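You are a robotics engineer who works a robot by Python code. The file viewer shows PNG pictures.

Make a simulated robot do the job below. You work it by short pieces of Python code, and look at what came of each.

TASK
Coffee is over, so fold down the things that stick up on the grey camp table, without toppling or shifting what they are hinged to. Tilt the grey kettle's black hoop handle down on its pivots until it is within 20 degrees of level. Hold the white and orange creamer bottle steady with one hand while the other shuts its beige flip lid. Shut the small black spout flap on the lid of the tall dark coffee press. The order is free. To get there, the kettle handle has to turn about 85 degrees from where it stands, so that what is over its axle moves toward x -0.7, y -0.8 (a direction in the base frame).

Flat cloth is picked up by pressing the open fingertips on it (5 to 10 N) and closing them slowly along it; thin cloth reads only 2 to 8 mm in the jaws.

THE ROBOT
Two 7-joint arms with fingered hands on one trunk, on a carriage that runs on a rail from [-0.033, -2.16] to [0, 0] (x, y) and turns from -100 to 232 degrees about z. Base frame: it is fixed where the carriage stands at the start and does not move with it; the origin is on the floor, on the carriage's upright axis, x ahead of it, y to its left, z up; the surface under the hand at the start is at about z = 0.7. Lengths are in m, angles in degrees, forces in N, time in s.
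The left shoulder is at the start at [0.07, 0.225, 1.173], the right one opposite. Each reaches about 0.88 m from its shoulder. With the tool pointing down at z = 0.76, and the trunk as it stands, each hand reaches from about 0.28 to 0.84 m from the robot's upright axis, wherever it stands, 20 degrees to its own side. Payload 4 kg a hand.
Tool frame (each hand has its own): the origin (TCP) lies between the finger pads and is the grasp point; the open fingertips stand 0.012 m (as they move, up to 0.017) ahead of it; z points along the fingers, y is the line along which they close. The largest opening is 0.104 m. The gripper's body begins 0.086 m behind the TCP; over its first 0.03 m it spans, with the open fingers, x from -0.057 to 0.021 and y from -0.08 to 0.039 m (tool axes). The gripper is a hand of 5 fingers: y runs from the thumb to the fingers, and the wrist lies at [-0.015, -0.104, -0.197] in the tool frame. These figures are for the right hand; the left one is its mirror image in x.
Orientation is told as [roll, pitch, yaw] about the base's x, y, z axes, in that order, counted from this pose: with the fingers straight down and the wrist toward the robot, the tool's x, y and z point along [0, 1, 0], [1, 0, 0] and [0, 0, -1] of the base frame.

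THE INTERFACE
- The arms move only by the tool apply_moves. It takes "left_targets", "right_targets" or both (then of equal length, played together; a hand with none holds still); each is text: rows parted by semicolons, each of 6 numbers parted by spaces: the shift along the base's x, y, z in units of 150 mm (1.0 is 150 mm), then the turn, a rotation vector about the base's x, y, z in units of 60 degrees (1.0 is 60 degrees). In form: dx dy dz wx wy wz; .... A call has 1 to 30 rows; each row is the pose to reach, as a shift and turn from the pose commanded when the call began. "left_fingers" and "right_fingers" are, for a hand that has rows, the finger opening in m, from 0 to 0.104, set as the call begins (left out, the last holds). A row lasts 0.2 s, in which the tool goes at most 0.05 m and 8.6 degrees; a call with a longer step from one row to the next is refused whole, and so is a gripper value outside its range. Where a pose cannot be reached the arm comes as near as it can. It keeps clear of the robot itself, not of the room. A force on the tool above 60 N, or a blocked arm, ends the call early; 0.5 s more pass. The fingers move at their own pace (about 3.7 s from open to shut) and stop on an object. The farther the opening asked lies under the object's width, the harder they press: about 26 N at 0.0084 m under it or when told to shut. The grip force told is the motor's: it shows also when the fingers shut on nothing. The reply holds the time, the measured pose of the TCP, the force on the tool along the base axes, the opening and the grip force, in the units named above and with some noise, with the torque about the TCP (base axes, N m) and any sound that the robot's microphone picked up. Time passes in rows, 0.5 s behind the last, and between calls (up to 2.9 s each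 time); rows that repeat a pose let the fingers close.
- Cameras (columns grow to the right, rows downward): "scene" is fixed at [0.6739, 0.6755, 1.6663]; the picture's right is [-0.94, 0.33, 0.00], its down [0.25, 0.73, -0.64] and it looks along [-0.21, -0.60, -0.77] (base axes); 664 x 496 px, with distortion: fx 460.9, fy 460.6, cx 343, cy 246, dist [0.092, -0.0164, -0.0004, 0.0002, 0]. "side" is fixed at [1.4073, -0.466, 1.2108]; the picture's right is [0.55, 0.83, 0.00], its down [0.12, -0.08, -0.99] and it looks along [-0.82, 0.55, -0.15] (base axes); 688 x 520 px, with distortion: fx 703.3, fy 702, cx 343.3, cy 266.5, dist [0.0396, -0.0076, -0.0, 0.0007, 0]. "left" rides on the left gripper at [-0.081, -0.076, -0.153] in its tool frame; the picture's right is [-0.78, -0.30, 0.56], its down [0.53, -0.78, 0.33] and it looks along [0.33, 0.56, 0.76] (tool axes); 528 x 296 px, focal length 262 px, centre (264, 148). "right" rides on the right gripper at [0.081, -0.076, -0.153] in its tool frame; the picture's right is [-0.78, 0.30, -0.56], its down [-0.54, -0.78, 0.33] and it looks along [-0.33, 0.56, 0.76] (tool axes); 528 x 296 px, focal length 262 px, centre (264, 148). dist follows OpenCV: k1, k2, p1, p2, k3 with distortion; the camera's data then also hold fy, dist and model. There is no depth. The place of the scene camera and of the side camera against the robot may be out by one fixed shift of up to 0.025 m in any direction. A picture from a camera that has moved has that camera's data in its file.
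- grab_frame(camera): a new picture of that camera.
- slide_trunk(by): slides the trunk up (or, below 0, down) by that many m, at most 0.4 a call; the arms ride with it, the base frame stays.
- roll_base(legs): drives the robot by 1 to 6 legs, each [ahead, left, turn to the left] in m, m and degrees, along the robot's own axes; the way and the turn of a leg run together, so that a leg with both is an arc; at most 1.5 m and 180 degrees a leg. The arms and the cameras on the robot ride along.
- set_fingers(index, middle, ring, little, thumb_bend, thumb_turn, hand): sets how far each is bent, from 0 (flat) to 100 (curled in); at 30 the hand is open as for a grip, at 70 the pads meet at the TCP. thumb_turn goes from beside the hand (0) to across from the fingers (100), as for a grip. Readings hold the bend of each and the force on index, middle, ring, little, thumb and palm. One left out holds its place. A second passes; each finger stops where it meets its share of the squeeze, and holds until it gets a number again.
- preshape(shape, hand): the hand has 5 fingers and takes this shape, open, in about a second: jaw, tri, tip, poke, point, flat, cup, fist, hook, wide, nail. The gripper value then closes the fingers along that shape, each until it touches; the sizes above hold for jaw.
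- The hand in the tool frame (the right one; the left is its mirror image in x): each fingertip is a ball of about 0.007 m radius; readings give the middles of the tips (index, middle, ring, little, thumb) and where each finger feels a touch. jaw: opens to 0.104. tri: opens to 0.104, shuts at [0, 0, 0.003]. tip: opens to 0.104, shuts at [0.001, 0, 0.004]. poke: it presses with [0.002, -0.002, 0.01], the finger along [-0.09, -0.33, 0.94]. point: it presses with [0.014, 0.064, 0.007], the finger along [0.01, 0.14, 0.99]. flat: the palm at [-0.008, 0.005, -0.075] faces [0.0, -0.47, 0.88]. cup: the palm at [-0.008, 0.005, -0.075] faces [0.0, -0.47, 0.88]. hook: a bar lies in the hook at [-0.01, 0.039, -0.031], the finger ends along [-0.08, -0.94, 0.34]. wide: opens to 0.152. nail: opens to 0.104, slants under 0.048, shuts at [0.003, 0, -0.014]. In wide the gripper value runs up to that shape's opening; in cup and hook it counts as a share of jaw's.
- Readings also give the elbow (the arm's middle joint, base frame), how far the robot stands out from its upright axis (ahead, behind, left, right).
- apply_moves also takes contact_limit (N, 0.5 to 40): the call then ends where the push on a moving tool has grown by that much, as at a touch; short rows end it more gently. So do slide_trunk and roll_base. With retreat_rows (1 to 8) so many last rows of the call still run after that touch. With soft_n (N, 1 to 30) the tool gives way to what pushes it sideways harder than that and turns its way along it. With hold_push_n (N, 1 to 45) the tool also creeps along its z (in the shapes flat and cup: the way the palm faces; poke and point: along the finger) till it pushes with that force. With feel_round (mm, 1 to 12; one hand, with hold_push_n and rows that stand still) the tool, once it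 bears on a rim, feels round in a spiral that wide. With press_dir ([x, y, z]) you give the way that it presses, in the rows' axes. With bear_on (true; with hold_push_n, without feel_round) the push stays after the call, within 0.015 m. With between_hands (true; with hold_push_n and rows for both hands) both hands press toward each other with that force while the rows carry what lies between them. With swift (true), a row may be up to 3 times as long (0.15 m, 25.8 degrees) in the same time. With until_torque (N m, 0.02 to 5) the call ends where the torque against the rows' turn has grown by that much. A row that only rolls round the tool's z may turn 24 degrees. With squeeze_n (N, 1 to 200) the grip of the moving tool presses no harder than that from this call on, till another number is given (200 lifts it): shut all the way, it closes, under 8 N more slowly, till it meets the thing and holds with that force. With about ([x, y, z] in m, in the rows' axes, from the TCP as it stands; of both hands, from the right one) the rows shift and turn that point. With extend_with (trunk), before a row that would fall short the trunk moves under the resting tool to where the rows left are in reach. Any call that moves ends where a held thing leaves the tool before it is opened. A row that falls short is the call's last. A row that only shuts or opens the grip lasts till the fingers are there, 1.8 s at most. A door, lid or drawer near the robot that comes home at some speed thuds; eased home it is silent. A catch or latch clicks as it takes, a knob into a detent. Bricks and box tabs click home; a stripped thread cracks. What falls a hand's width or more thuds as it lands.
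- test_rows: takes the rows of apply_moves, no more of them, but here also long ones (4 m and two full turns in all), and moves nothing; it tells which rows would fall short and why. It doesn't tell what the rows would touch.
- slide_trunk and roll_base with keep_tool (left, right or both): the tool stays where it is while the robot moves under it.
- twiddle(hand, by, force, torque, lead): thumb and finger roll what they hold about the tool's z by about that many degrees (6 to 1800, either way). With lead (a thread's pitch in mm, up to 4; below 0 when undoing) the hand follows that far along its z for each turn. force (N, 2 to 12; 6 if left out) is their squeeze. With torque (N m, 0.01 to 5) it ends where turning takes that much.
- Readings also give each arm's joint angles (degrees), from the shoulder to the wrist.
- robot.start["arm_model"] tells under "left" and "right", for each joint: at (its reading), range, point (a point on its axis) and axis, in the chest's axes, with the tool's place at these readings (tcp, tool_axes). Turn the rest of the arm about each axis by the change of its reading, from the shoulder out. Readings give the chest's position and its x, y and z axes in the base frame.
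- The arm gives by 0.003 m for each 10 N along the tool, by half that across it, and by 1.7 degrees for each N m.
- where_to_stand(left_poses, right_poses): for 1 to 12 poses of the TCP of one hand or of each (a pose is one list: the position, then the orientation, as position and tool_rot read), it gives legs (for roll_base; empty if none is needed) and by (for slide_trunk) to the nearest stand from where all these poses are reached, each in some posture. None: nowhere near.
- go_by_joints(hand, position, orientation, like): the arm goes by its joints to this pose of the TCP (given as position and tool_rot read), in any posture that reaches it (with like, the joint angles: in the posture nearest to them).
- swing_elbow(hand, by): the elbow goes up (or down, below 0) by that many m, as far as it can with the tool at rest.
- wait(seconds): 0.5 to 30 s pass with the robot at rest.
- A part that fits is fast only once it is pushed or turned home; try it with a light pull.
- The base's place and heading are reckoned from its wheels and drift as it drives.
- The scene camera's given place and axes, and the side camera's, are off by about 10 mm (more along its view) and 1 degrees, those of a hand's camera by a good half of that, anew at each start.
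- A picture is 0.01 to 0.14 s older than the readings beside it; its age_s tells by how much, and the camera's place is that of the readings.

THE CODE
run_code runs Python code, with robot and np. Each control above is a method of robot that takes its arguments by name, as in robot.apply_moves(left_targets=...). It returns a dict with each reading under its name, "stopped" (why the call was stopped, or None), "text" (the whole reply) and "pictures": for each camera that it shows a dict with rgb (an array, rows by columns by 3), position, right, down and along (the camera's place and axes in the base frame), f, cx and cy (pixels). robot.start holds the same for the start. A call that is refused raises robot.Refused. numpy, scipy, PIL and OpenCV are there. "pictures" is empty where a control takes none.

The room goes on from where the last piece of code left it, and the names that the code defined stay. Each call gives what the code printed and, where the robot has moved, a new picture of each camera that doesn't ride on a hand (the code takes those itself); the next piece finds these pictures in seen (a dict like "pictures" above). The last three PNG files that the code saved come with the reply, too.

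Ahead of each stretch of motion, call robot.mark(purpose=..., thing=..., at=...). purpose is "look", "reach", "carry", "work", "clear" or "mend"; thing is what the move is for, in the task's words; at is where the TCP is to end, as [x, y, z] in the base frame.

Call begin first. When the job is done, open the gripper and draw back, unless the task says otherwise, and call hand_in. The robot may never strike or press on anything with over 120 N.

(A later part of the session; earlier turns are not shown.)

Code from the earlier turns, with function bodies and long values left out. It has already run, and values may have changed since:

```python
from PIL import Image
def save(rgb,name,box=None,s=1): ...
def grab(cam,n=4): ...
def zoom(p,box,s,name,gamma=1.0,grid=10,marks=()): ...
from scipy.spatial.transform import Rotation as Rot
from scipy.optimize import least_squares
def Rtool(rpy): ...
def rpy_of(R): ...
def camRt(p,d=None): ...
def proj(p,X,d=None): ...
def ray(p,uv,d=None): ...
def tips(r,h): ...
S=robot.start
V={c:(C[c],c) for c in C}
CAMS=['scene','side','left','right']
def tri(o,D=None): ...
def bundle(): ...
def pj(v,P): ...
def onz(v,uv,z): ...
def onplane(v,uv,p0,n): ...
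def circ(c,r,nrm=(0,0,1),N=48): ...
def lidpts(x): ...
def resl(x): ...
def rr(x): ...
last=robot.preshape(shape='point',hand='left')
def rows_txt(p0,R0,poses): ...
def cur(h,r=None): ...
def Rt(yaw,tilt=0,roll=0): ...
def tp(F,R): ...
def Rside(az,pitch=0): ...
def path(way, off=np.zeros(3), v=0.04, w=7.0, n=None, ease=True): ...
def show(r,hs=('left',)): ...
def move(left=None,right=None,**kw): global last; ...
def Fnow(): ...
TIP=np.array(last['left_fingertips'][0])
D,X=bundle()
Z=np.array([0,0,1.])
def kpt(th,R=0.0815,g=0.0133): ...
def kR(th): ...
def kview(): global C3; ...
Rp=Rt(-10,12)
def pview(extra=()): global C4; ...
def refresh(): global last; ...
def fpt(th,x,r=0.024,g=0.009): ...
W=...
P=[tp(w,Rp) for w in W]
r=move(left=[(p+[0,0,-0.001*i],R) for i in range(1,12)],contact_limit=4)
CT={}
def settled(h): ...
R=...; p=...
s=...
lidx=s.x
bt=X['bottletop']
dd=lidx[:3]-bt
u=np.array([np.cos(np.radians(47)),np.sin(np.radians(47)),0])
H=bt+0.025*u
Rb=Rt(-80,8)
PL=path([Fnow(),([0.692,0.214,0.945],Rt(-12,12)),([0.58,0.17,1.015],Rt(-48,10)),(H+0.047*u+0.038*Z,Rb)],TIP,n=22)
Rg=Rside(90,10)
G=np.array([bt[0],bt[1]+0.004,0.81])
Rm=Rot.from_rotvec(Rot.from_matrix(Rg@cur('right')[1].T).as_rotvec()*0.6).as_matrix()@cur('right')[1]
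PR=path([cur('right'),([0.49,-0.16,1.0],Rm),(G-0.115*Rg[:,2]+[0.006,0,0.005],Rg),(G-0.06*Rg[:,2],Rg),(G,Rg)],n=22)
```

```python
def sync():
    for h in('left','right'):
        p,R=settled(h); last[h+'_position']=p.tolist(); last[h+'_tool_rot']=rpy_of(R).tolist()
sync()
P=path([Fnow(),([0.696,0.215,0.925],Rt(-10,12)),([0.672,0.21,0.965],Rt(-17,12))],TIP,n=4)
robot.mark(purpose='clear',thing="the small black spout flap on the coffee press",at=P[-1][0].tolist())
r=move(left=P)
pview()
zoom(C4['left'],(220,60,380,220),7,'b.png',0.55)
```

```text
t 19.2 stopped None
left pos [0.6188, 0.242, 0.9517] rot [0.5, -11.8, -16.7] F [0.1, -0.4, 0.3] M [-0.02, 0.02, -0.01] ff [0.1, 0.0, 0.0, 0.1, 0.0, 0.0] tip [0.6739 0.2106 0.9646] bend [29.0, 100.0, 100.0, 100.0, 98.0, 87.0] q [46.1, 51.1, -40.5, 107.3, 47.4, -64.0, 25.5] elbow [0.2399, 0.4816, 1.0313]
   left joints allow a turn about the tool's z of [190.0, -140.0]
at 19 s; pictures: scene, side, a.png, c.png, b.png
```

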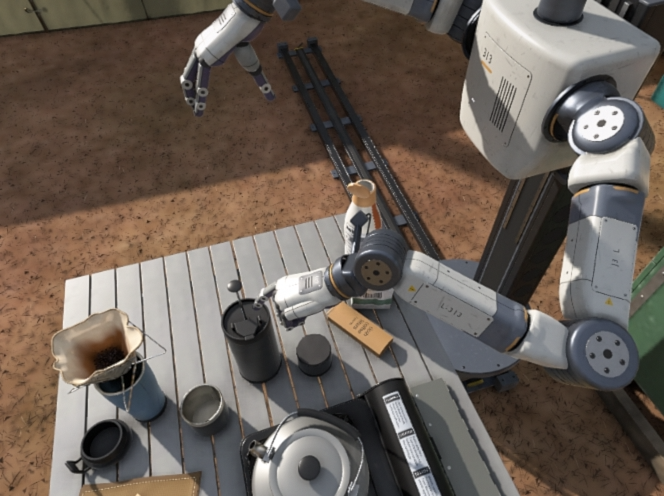

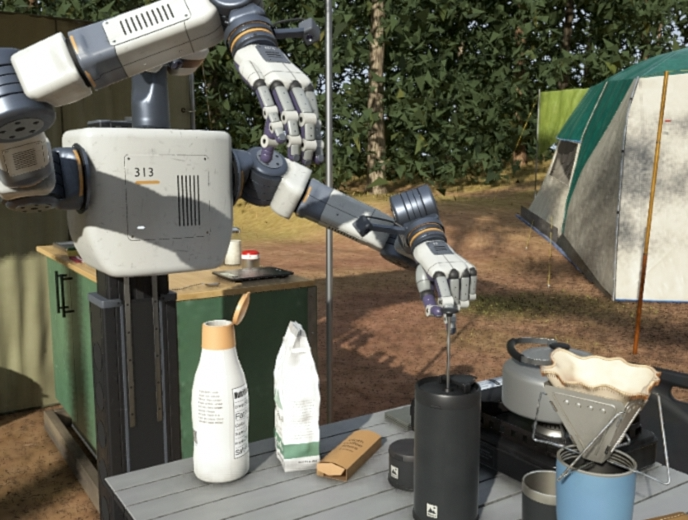

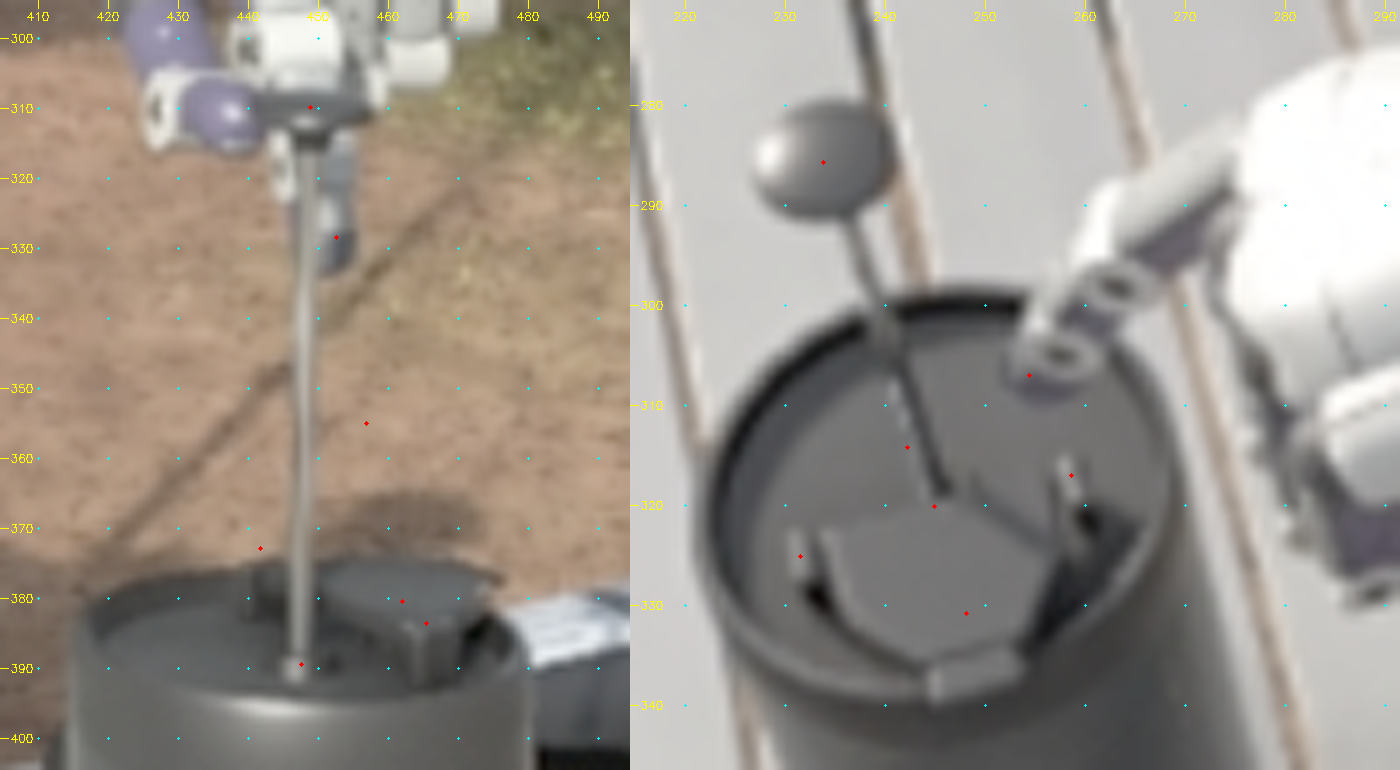

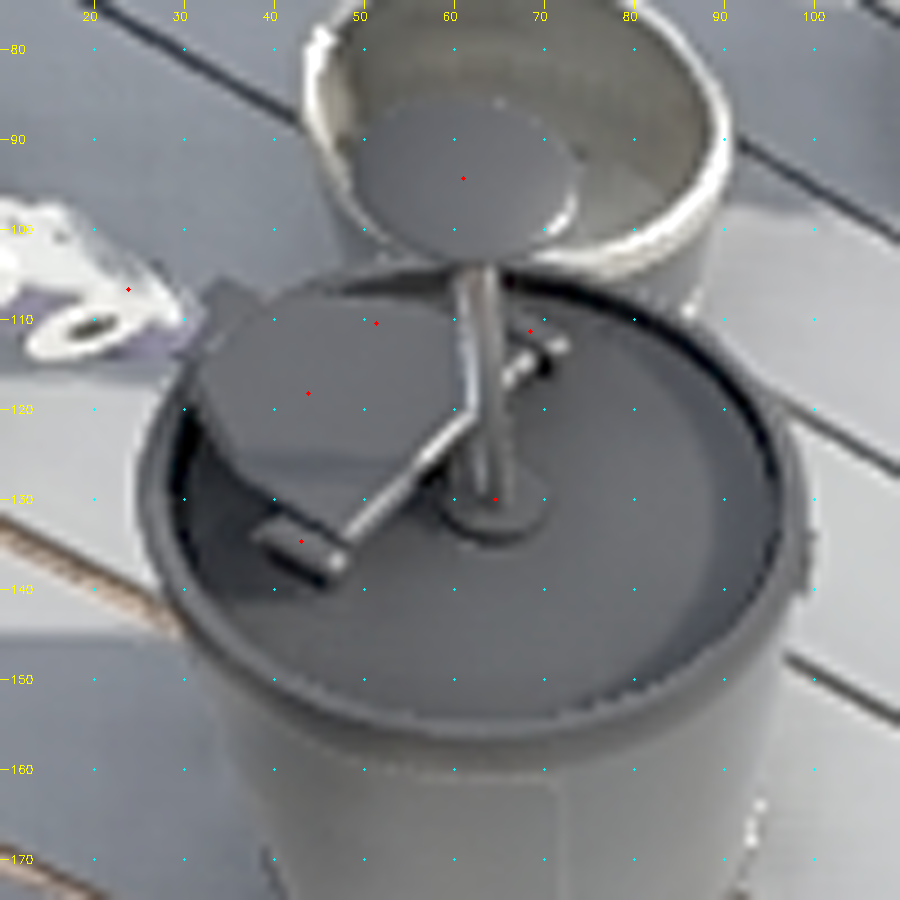

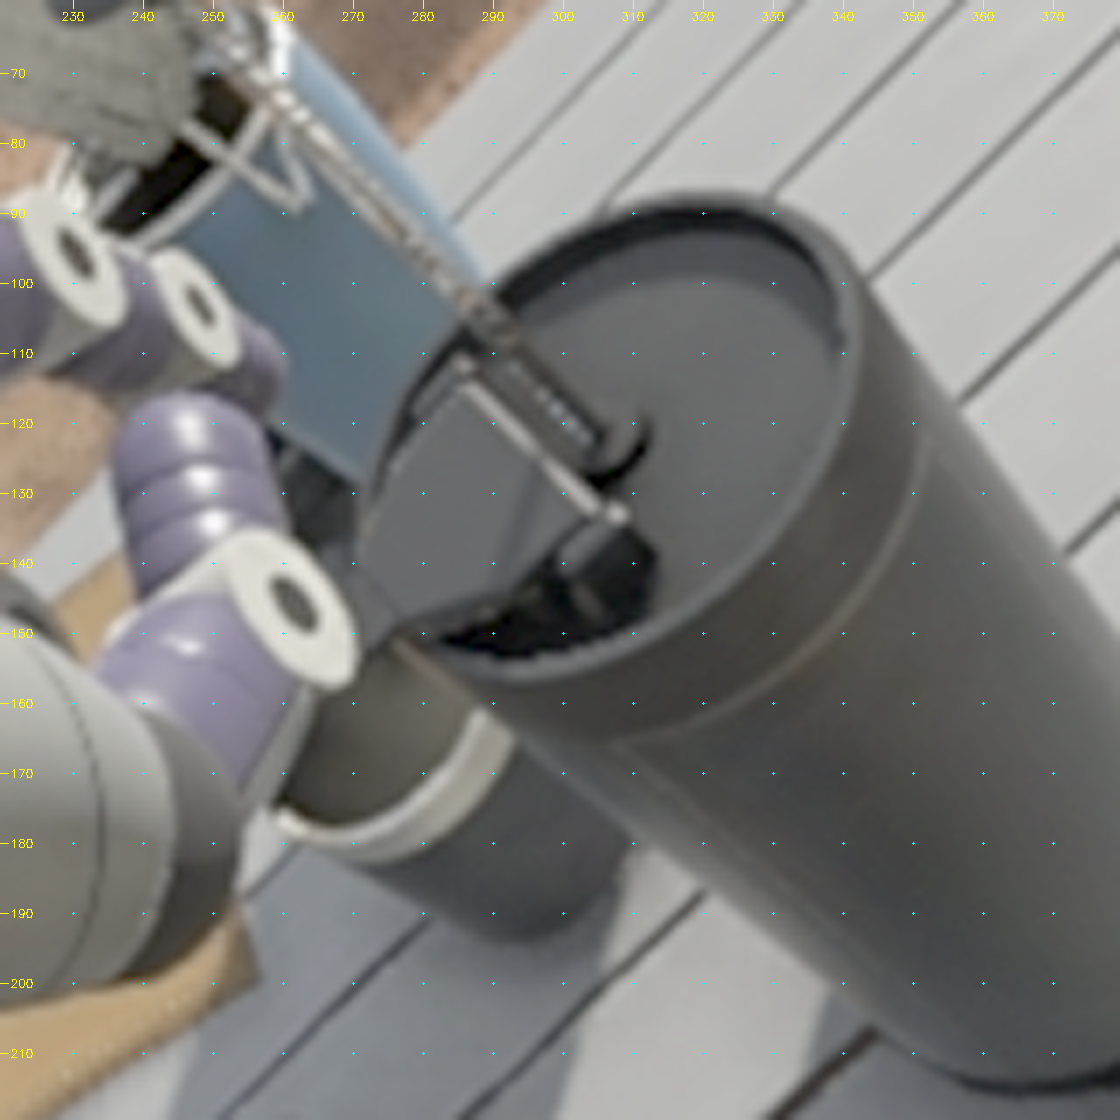

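```python
V['left4']=(C4['left'],'left'); V['right4']=(C4['right'],'right')
for nm,o in {'hinge+x':{'scene':(233.7,322.7),'right4':(67.5,113.5),'left4':(286,115.5)},'hinge-x':{'scene':(256.3,316),'right4':(48,133.5),'left4':(304.5,132)},
 'far+x':{'scene':(244,335.8),'right4':(39.5,108),'left4':(271,141)},'far-x':{'scene':(253,333.8),'right4':(32,116),'left4':(277,149)},
 'mid-x':{'scene':(256.7,325),'right4':(36.5,126.7),'left4':(291.5,143)},
 'tab+x':{'scene':(244.5,339.5),'right4':(34.5,105.3),'side':(476.3,377.3)}}.items(): print(nm,tri(o,D))
```

```text
hinge+x [0.7173 0.19   0.9002]
hinge-x [0.676  0.1896 0.9009]
far+x [0.7047 0.2217 0.8996]
far-x [0.6893 0.2218 0.8982]
mid-x [0.6787 0.2069 0.8993]
tab+x [0.7056 0.2283 0.8976]
at 19 s; pictures: none, as the robot has not moved
```

```python
robot.mark(purpose='reach',thing="the white and orange creamer bottle",at=G.tolist())
last=robot.preshape(shape='wide',hand='right')
print(last['right_fingertips'],last['right_grip_width'])
sync()
PL=path([Fnow(),([0.57,0.165,1.015],Rt(-50,10)),(H+0.047*u+0.038*Z,Rb)],TIP,n=24)
PR=path([cur('right'),([0.49,-0.16,1.0],Rm),(G-0.115*Rg[:,2]+[0.006,0,0.005],Rg),(G-0.06*Rg[:,2],Rg),(G,Rg)],n=24)
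r=move(left=PL,right=PR,right_fingers=0.135)
print(last['right_fingertips'],last['right_grip_width'])
def bview():
    global C5
    C5={c:grab(c,3) for c in CAMS}
    pts=np.r_[tips(last,'left')[:1],tips(last,'right'),circ(bt,.025,N=24),circ([bt[0],bt[1],.81],.045,N=24)]
    m={c:proj(C5[c],pts,D[c]) for c in CAMS}
    a=zoom(C5['side'],(130,240,310,490),4,None,0.9,marks=m['side'],grid=20)
    b=zoom(C5['scene'],(310,150,435,275),8,None,0.9,marks=m['scene'])
    Image.fromarray(np.hstack([a,b])).save('a.png')
    zoom(C5['left'],(100,0,450,296),4,'b.png',0.9,marks=m['left'],grid=20)
    zoom(C5['right'],(0,0,528,296),2.5,'c.png',0.9,marks=m['right'],grid=20)
sync(); bview()
```

```text
[[0.0068, 0.0823, -0.0142], [-0.0116, 0.0816, -0.0134], [-0.0279, 0.0812, -0.0147], [-0.0451, 0.0748, -0.0347], [0.0011, -0.0834, -0.0144]] 0.1516
t 25.3 stopped None
left pos [0.4336, 0.0917, 0.9799] rot [-0.2, -7.9, -80.0] F [-0.4, 0.5, 0.0] M [0.0, 0.02, -0.01] ff [0.0, 0.1, 0.0, 0.0, 0.0, 0.0] tip [0.4305 0.0277 0.9887] bend [29.0, 100.0, 100.0, 100.0, 98.0, 87.0] q [50.2, 47.9, -44.0, 121.9, 89.0, -71.9, -19.2] elbow [0.2628, 0.4683, 1.0332]
right pos [0.3831, -0.0184, 0.8097] rot [80.2, 0.2, 0.0] F [-0.4, -0.3, -0.1] M [-0.01, -0.01, -0.01] ff [0.1, 0.1, 0.0, 0.1, 0.0, 0.0] tip [ 0.4572 -0.0244  0.8166] bend [21.0, 21.0, 19.0, 13.0, 0.0, 100.0] q [29.8, 52.2, -88.3, 111.7, -94.7, -25.5, -140.5] elbow [0.1818, -0.4814, 0.978]
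   left joints allow a turn about the tool's z of [170.0, -160.0]
   right joints allow a turn about the tool's z of [10.0, -110.0]
[[0.006, 0.0741, -0.0071], [-0.0108, 0.0751, -0.0061], [-0.0278, 0.075, -0.0098], [-0.0434, 0.069, -0.0284], [0.0, -0.0747, -0.0085]] 0.1349
at 25 s; pictures: scene, side, a.png, b.png, c.png
```

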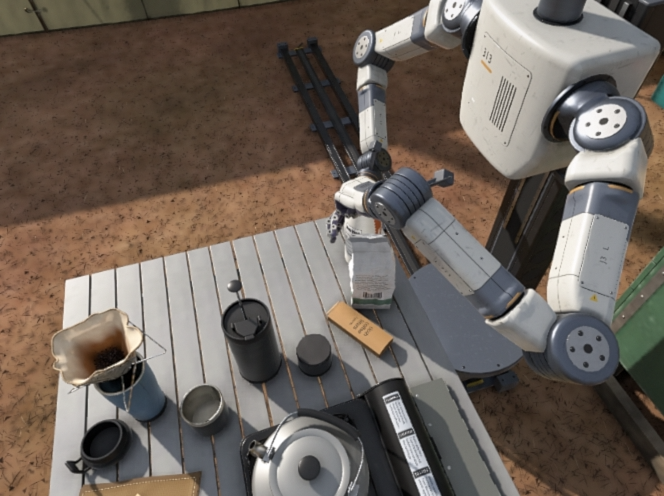

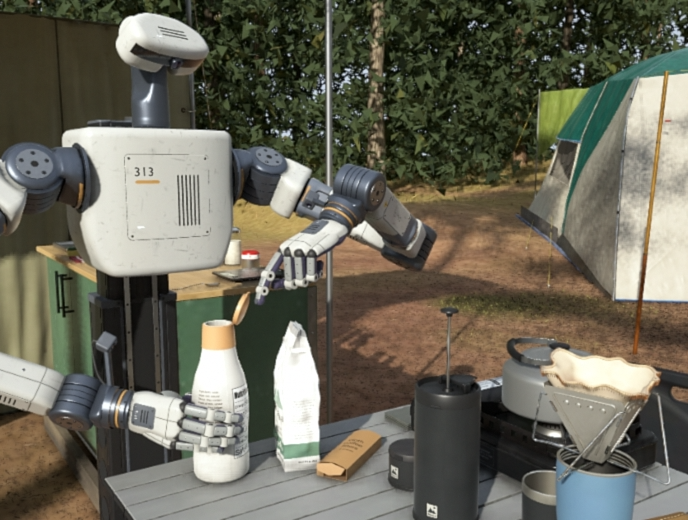

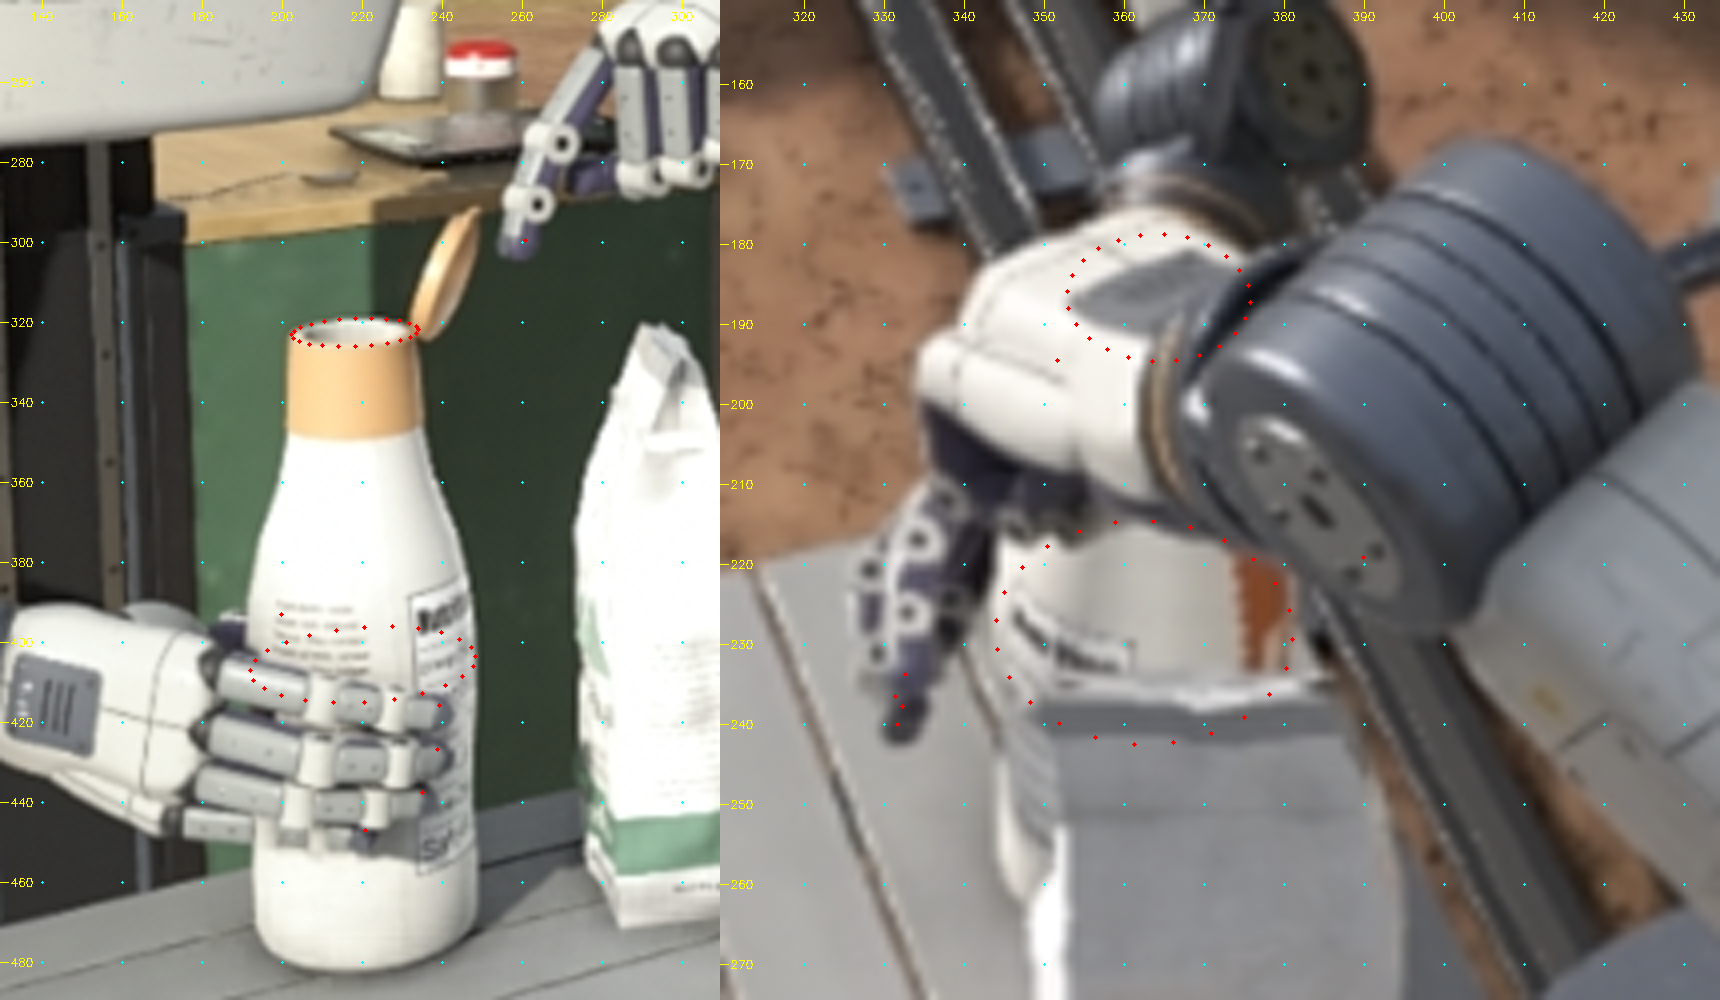

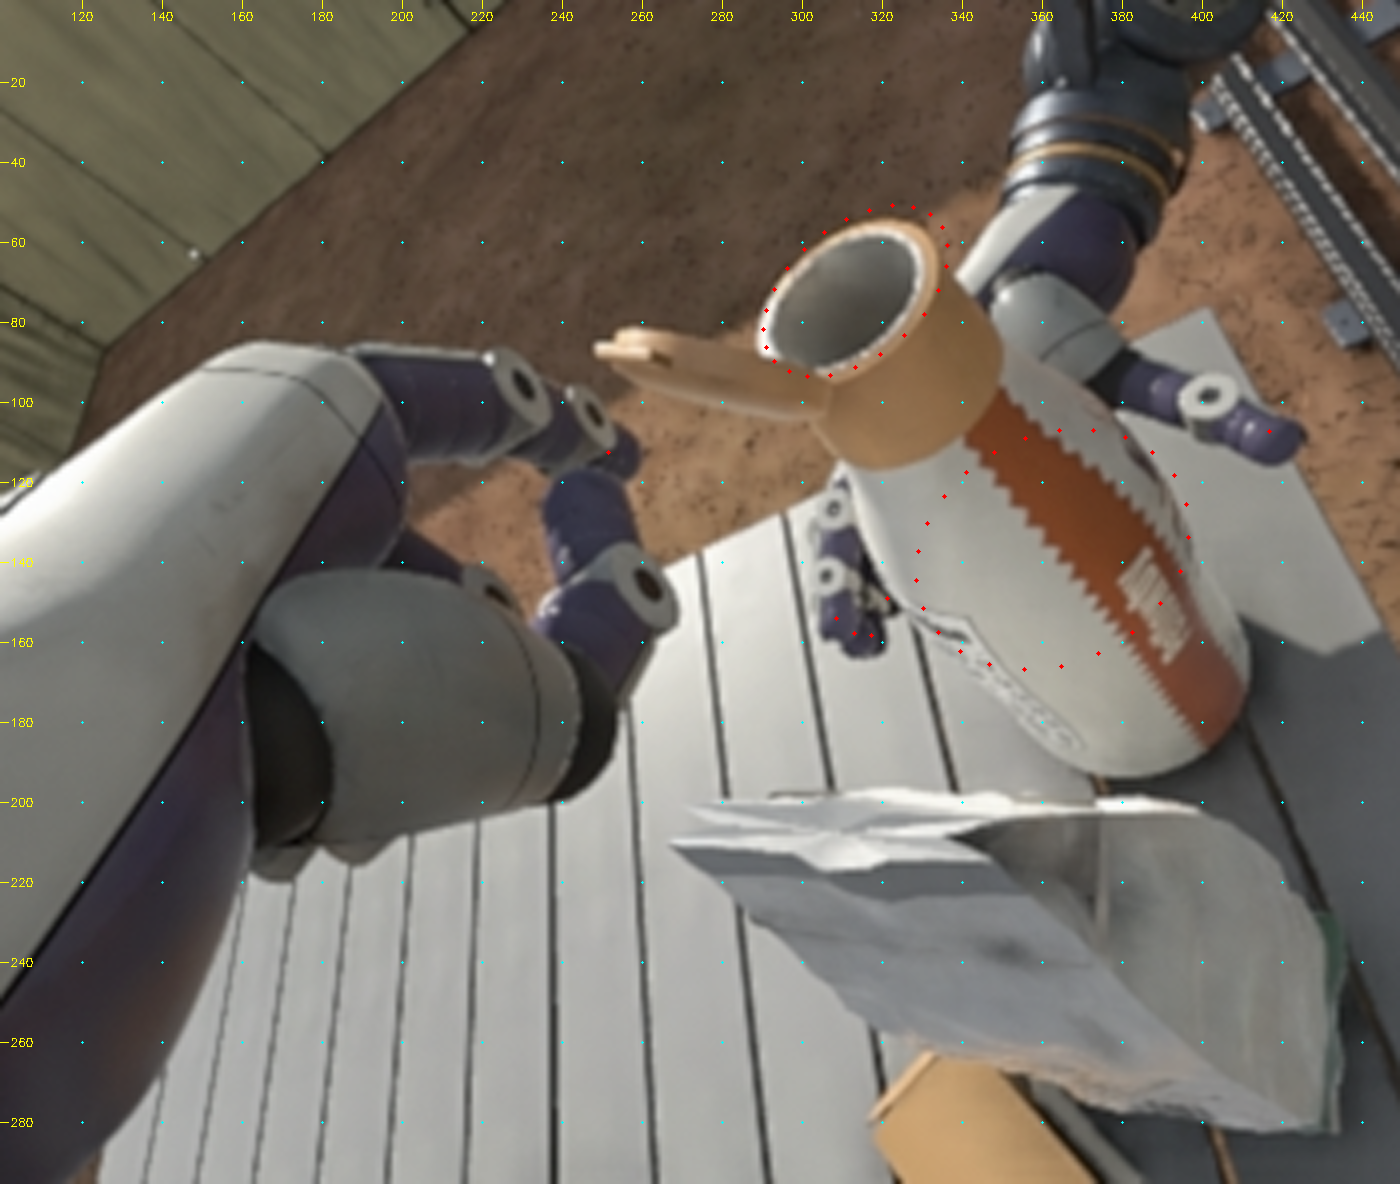

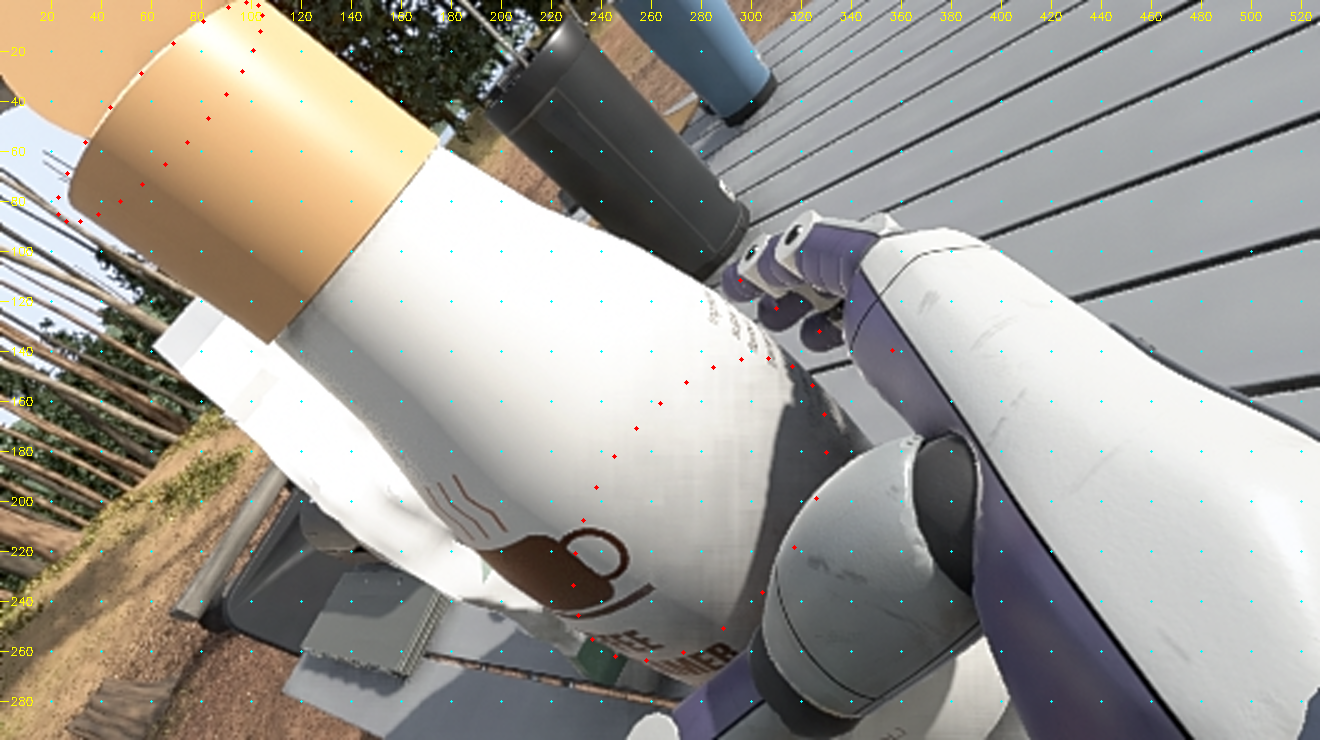

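```python
print(cur('right')[0],Fnow()[0])
last=robot.apply_moves(right_targets='0 0 0 0 0 0',right_fingers=0.06,squeeze_n=14)
show(last,('right',)); print(last['right_grip_width'],last['right_gripper_force'],last['right_fingertips'])
bview()
```

```text
[ 0.3831 -0.0196  0.809 ] [0.4306 0.0297 0.9866]
t 27.6 stopped None
right pos [0.3827, -0.0186, 0.81] rot [80.0, -0.1, 0.2] F [1.3, 0.8, -0.5] M [-0.1, -0.06, 0.01] ff [8.5, 2.8, 1.9, 4.5, 16.2, 0.0] tip [ 0.4272 -0.0133  0.8141] bend [41.0, 40.0, 41.0, 44.0, 36.0, 98.0] q [29.8, 52.3, -88.2, 111.9, -94.4, -25.3, -141.2] elbow [0.1819, -0.4825, 0.9821]
   left_mean force [-0.04, -0.12, -0.05]
   right_mean force [0.19, 0.22, 0.1]
   right_touch [[0.0056, 0.0409, -0.0018], [-0.0112, 0.041, 0.0027], [-0.0274, 0.0399, 0.0013], [-0.0419, 0.0378, -0.0135], [0.0003, -0.046, -0.0079]]
   right joints allow a turn about the tool's z of [90.0, -110.0]
0.0819 14.2 [[0.0049, 0.0445, 0.0044], [-0.0106, 0.0464, 0.0042], [-0.0286, 0.0454, 0.0005], [-0.0428, 0.042, -0.0125], [-0.0004, -0.0515, 0.0033]]
at 28 s; pictures: scene, side, a.png, b.png, c.png
```

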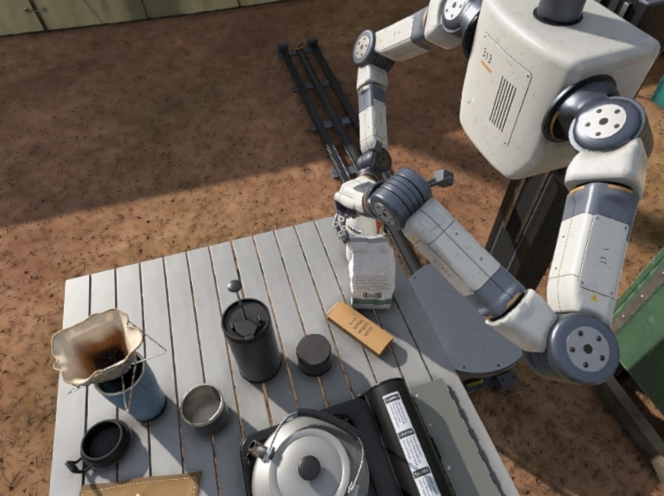

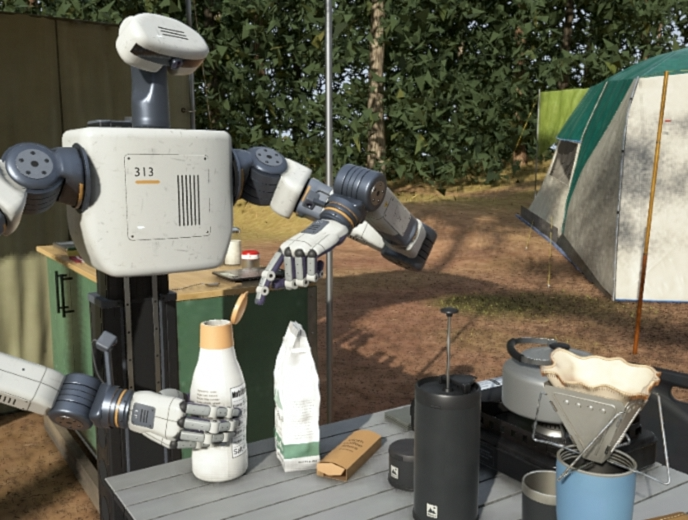

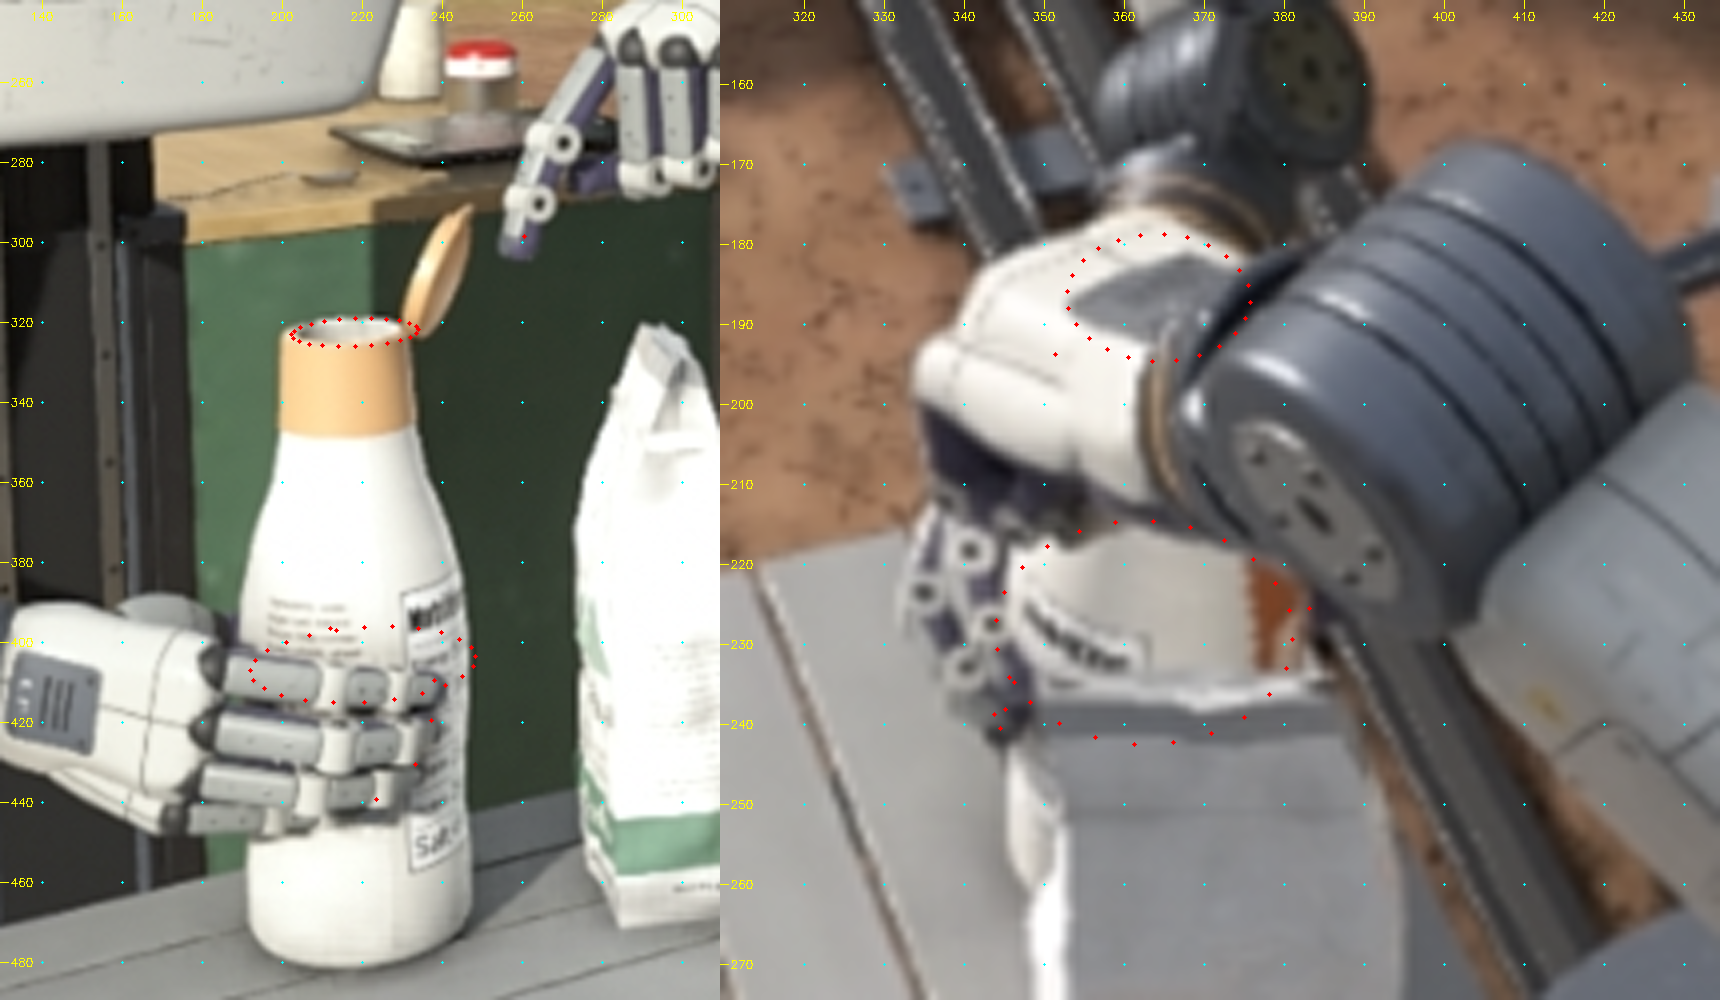

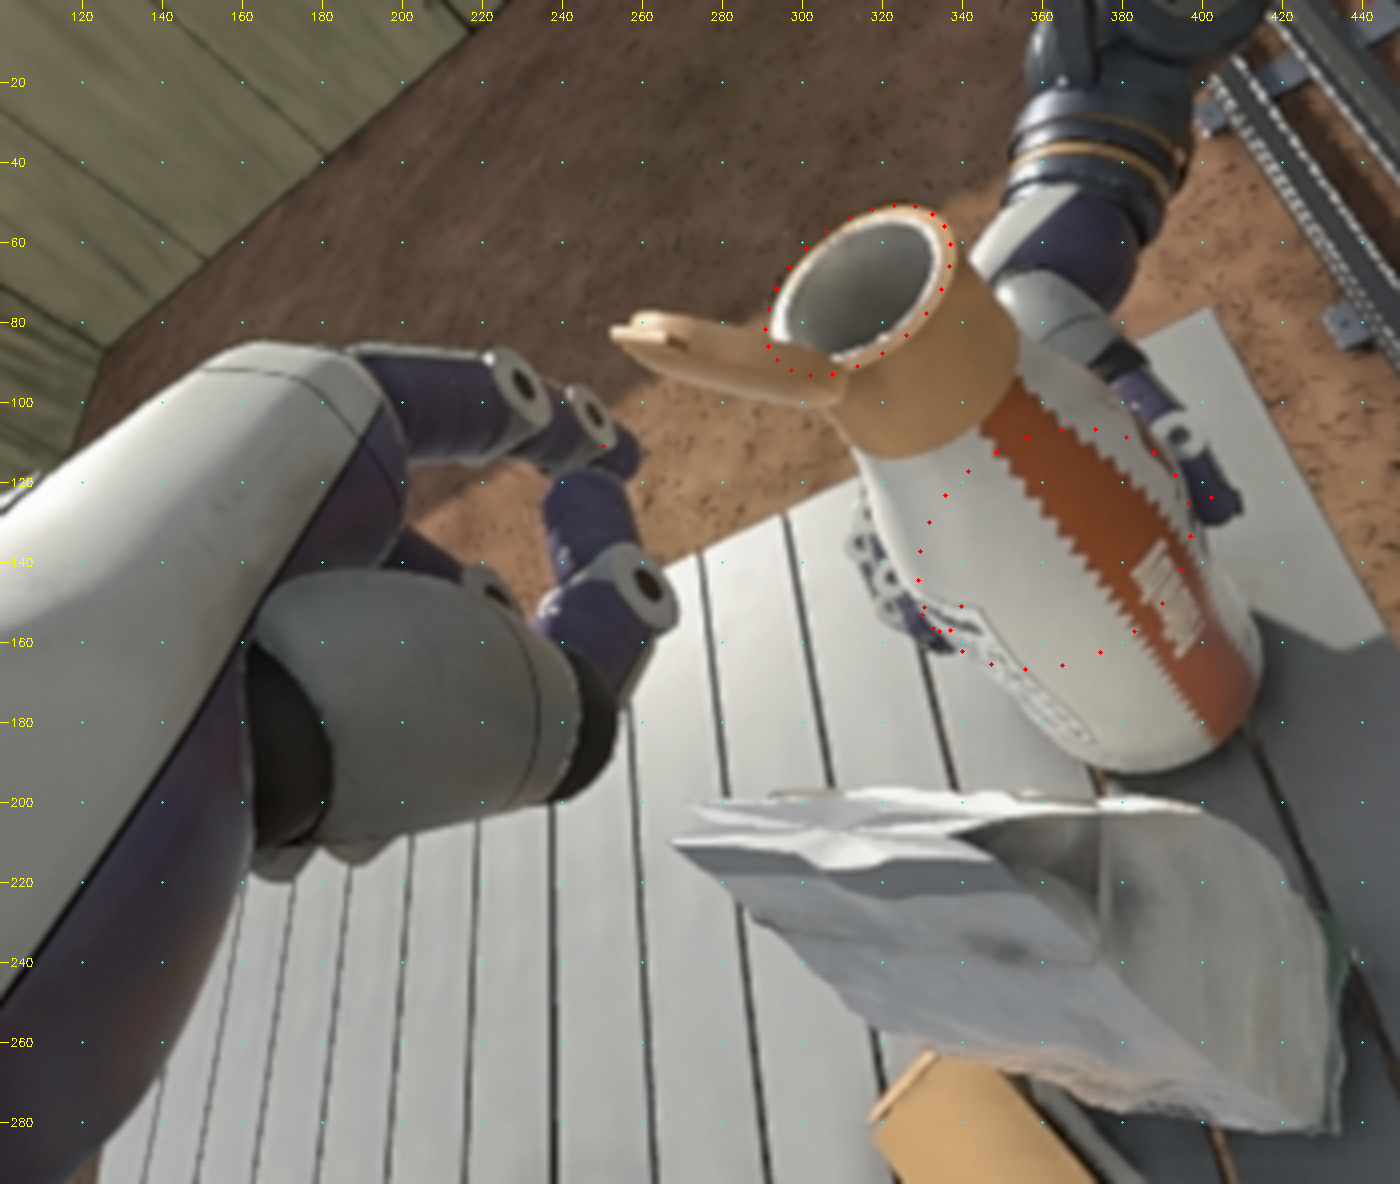

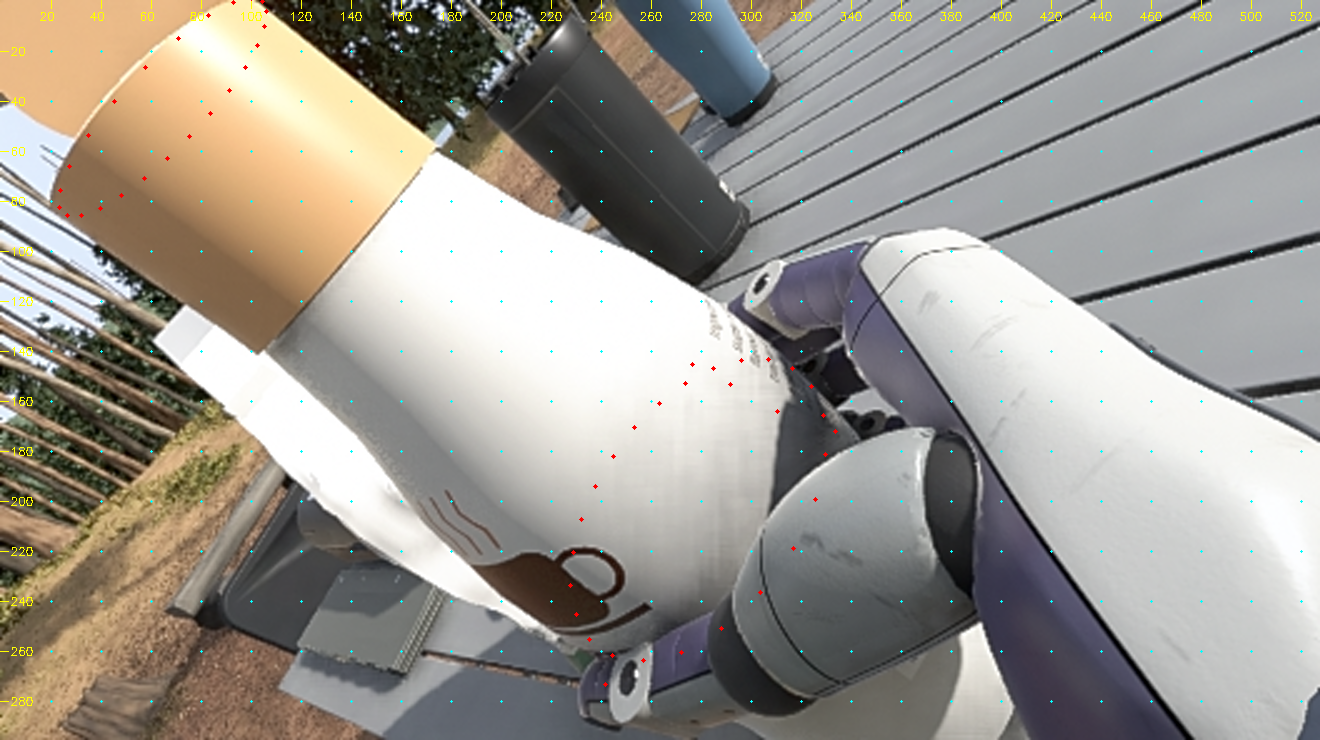

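```python
V['left5']=(C5['left'],'left')
bt2=tri({'left5':(316,70.5),'side':(216.3,322.2)},D); tab=tri({'left5':(260,84.5),'side':(246.5,291.5)},D)
dd=tab-bt2; print(bt2,tab,np.degrees(np.arctan2(dd[1],dd[0])),np.linalg.norm(dd[:2]))
print(Fnow()[0], tri({'left5':(252,111.5),'side':(259.3,299.7)},D))
```

```text
[ 0.3786 -0.0244  0.9474] [0.4126 0.014  0.9983] 48.4724301377555 0.051242092507433334
[0.4312 0.0292 0.9884] [0.4306 0.0264 0.9872]
at 28 s; pictures: none, as the robot has not moved
```

```python
sync()
u=np.array([np.cos(np.radians(48)),np.sin(np.radians(48)),0]); bt=np.array([0.379,-0.0243,0.9475]); H=bt+0.025*u
def lpt(ph,r,g=0.014):
    t=np.radians(ph); return H+r*(-np.cos(t)*u+np.sin(t)*Z)+g*(np.sin(t)*u+np.cos(t)*Z)
W=[H+0.04*u+0.039*Z,H+0.029*u+0.040*Z]+[lpt(ph,0.036+0.007*ph/100) for ph in range(100,9,-10)]
P=[tp(w,Rb) for w in W]
robot.mark(purpose='work',thing="the creamer bottle's beige flip lid",at=tp(lpt(0,0.036),Rb)[0].tolist())
r=move(left=P,contact_limit=4)
print(W[-1],r['right_finger forces'],r['right_contact_force'])
bview()
zoom(C5['side'],(180,280,270,360),10,'a.png')
```

```text
t 31.7 stopped None
left pos [0.3765, 0.032, 0.9616] rot [-0.2, -7.9, -80.0] F [0.2, 0.5, 0.6] M [0.01, 0.01, -0.02] ff [0.1, 0.0, 0.0, 0.0, 0.1, 0.1] tip [ 0.3734 -0.032   0.9704] bend [29.0, 100.0, 100.0, 100.0, 98.0, 87.0] q [48.6, 41.7, -50.3, 132.0, 75.7, -70.8, -4.2] elbow [0.2814, 0.4413, 1.0099]
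   right_touch [[0.0053, 0.041, -0.0017], [-0.011, 0.0404, 0.0023], [-0.0268, 0.0392, 0.0002], [-0.0437, 0.0376, -0.0119], [-0.0006, -0.0447, -0.0093]]
   left joints allow a turn about the tool's z of [190.0, -50.0]
   heard click
[ 0.3732 -0.0308  0.9677] [8.4, 3.1, 1.5, 3.8, 15.7, 0.0] [0.5, 0.5, 0.3]
at 32 s; pictures: scene, side, b.png, c.png, a.png
```

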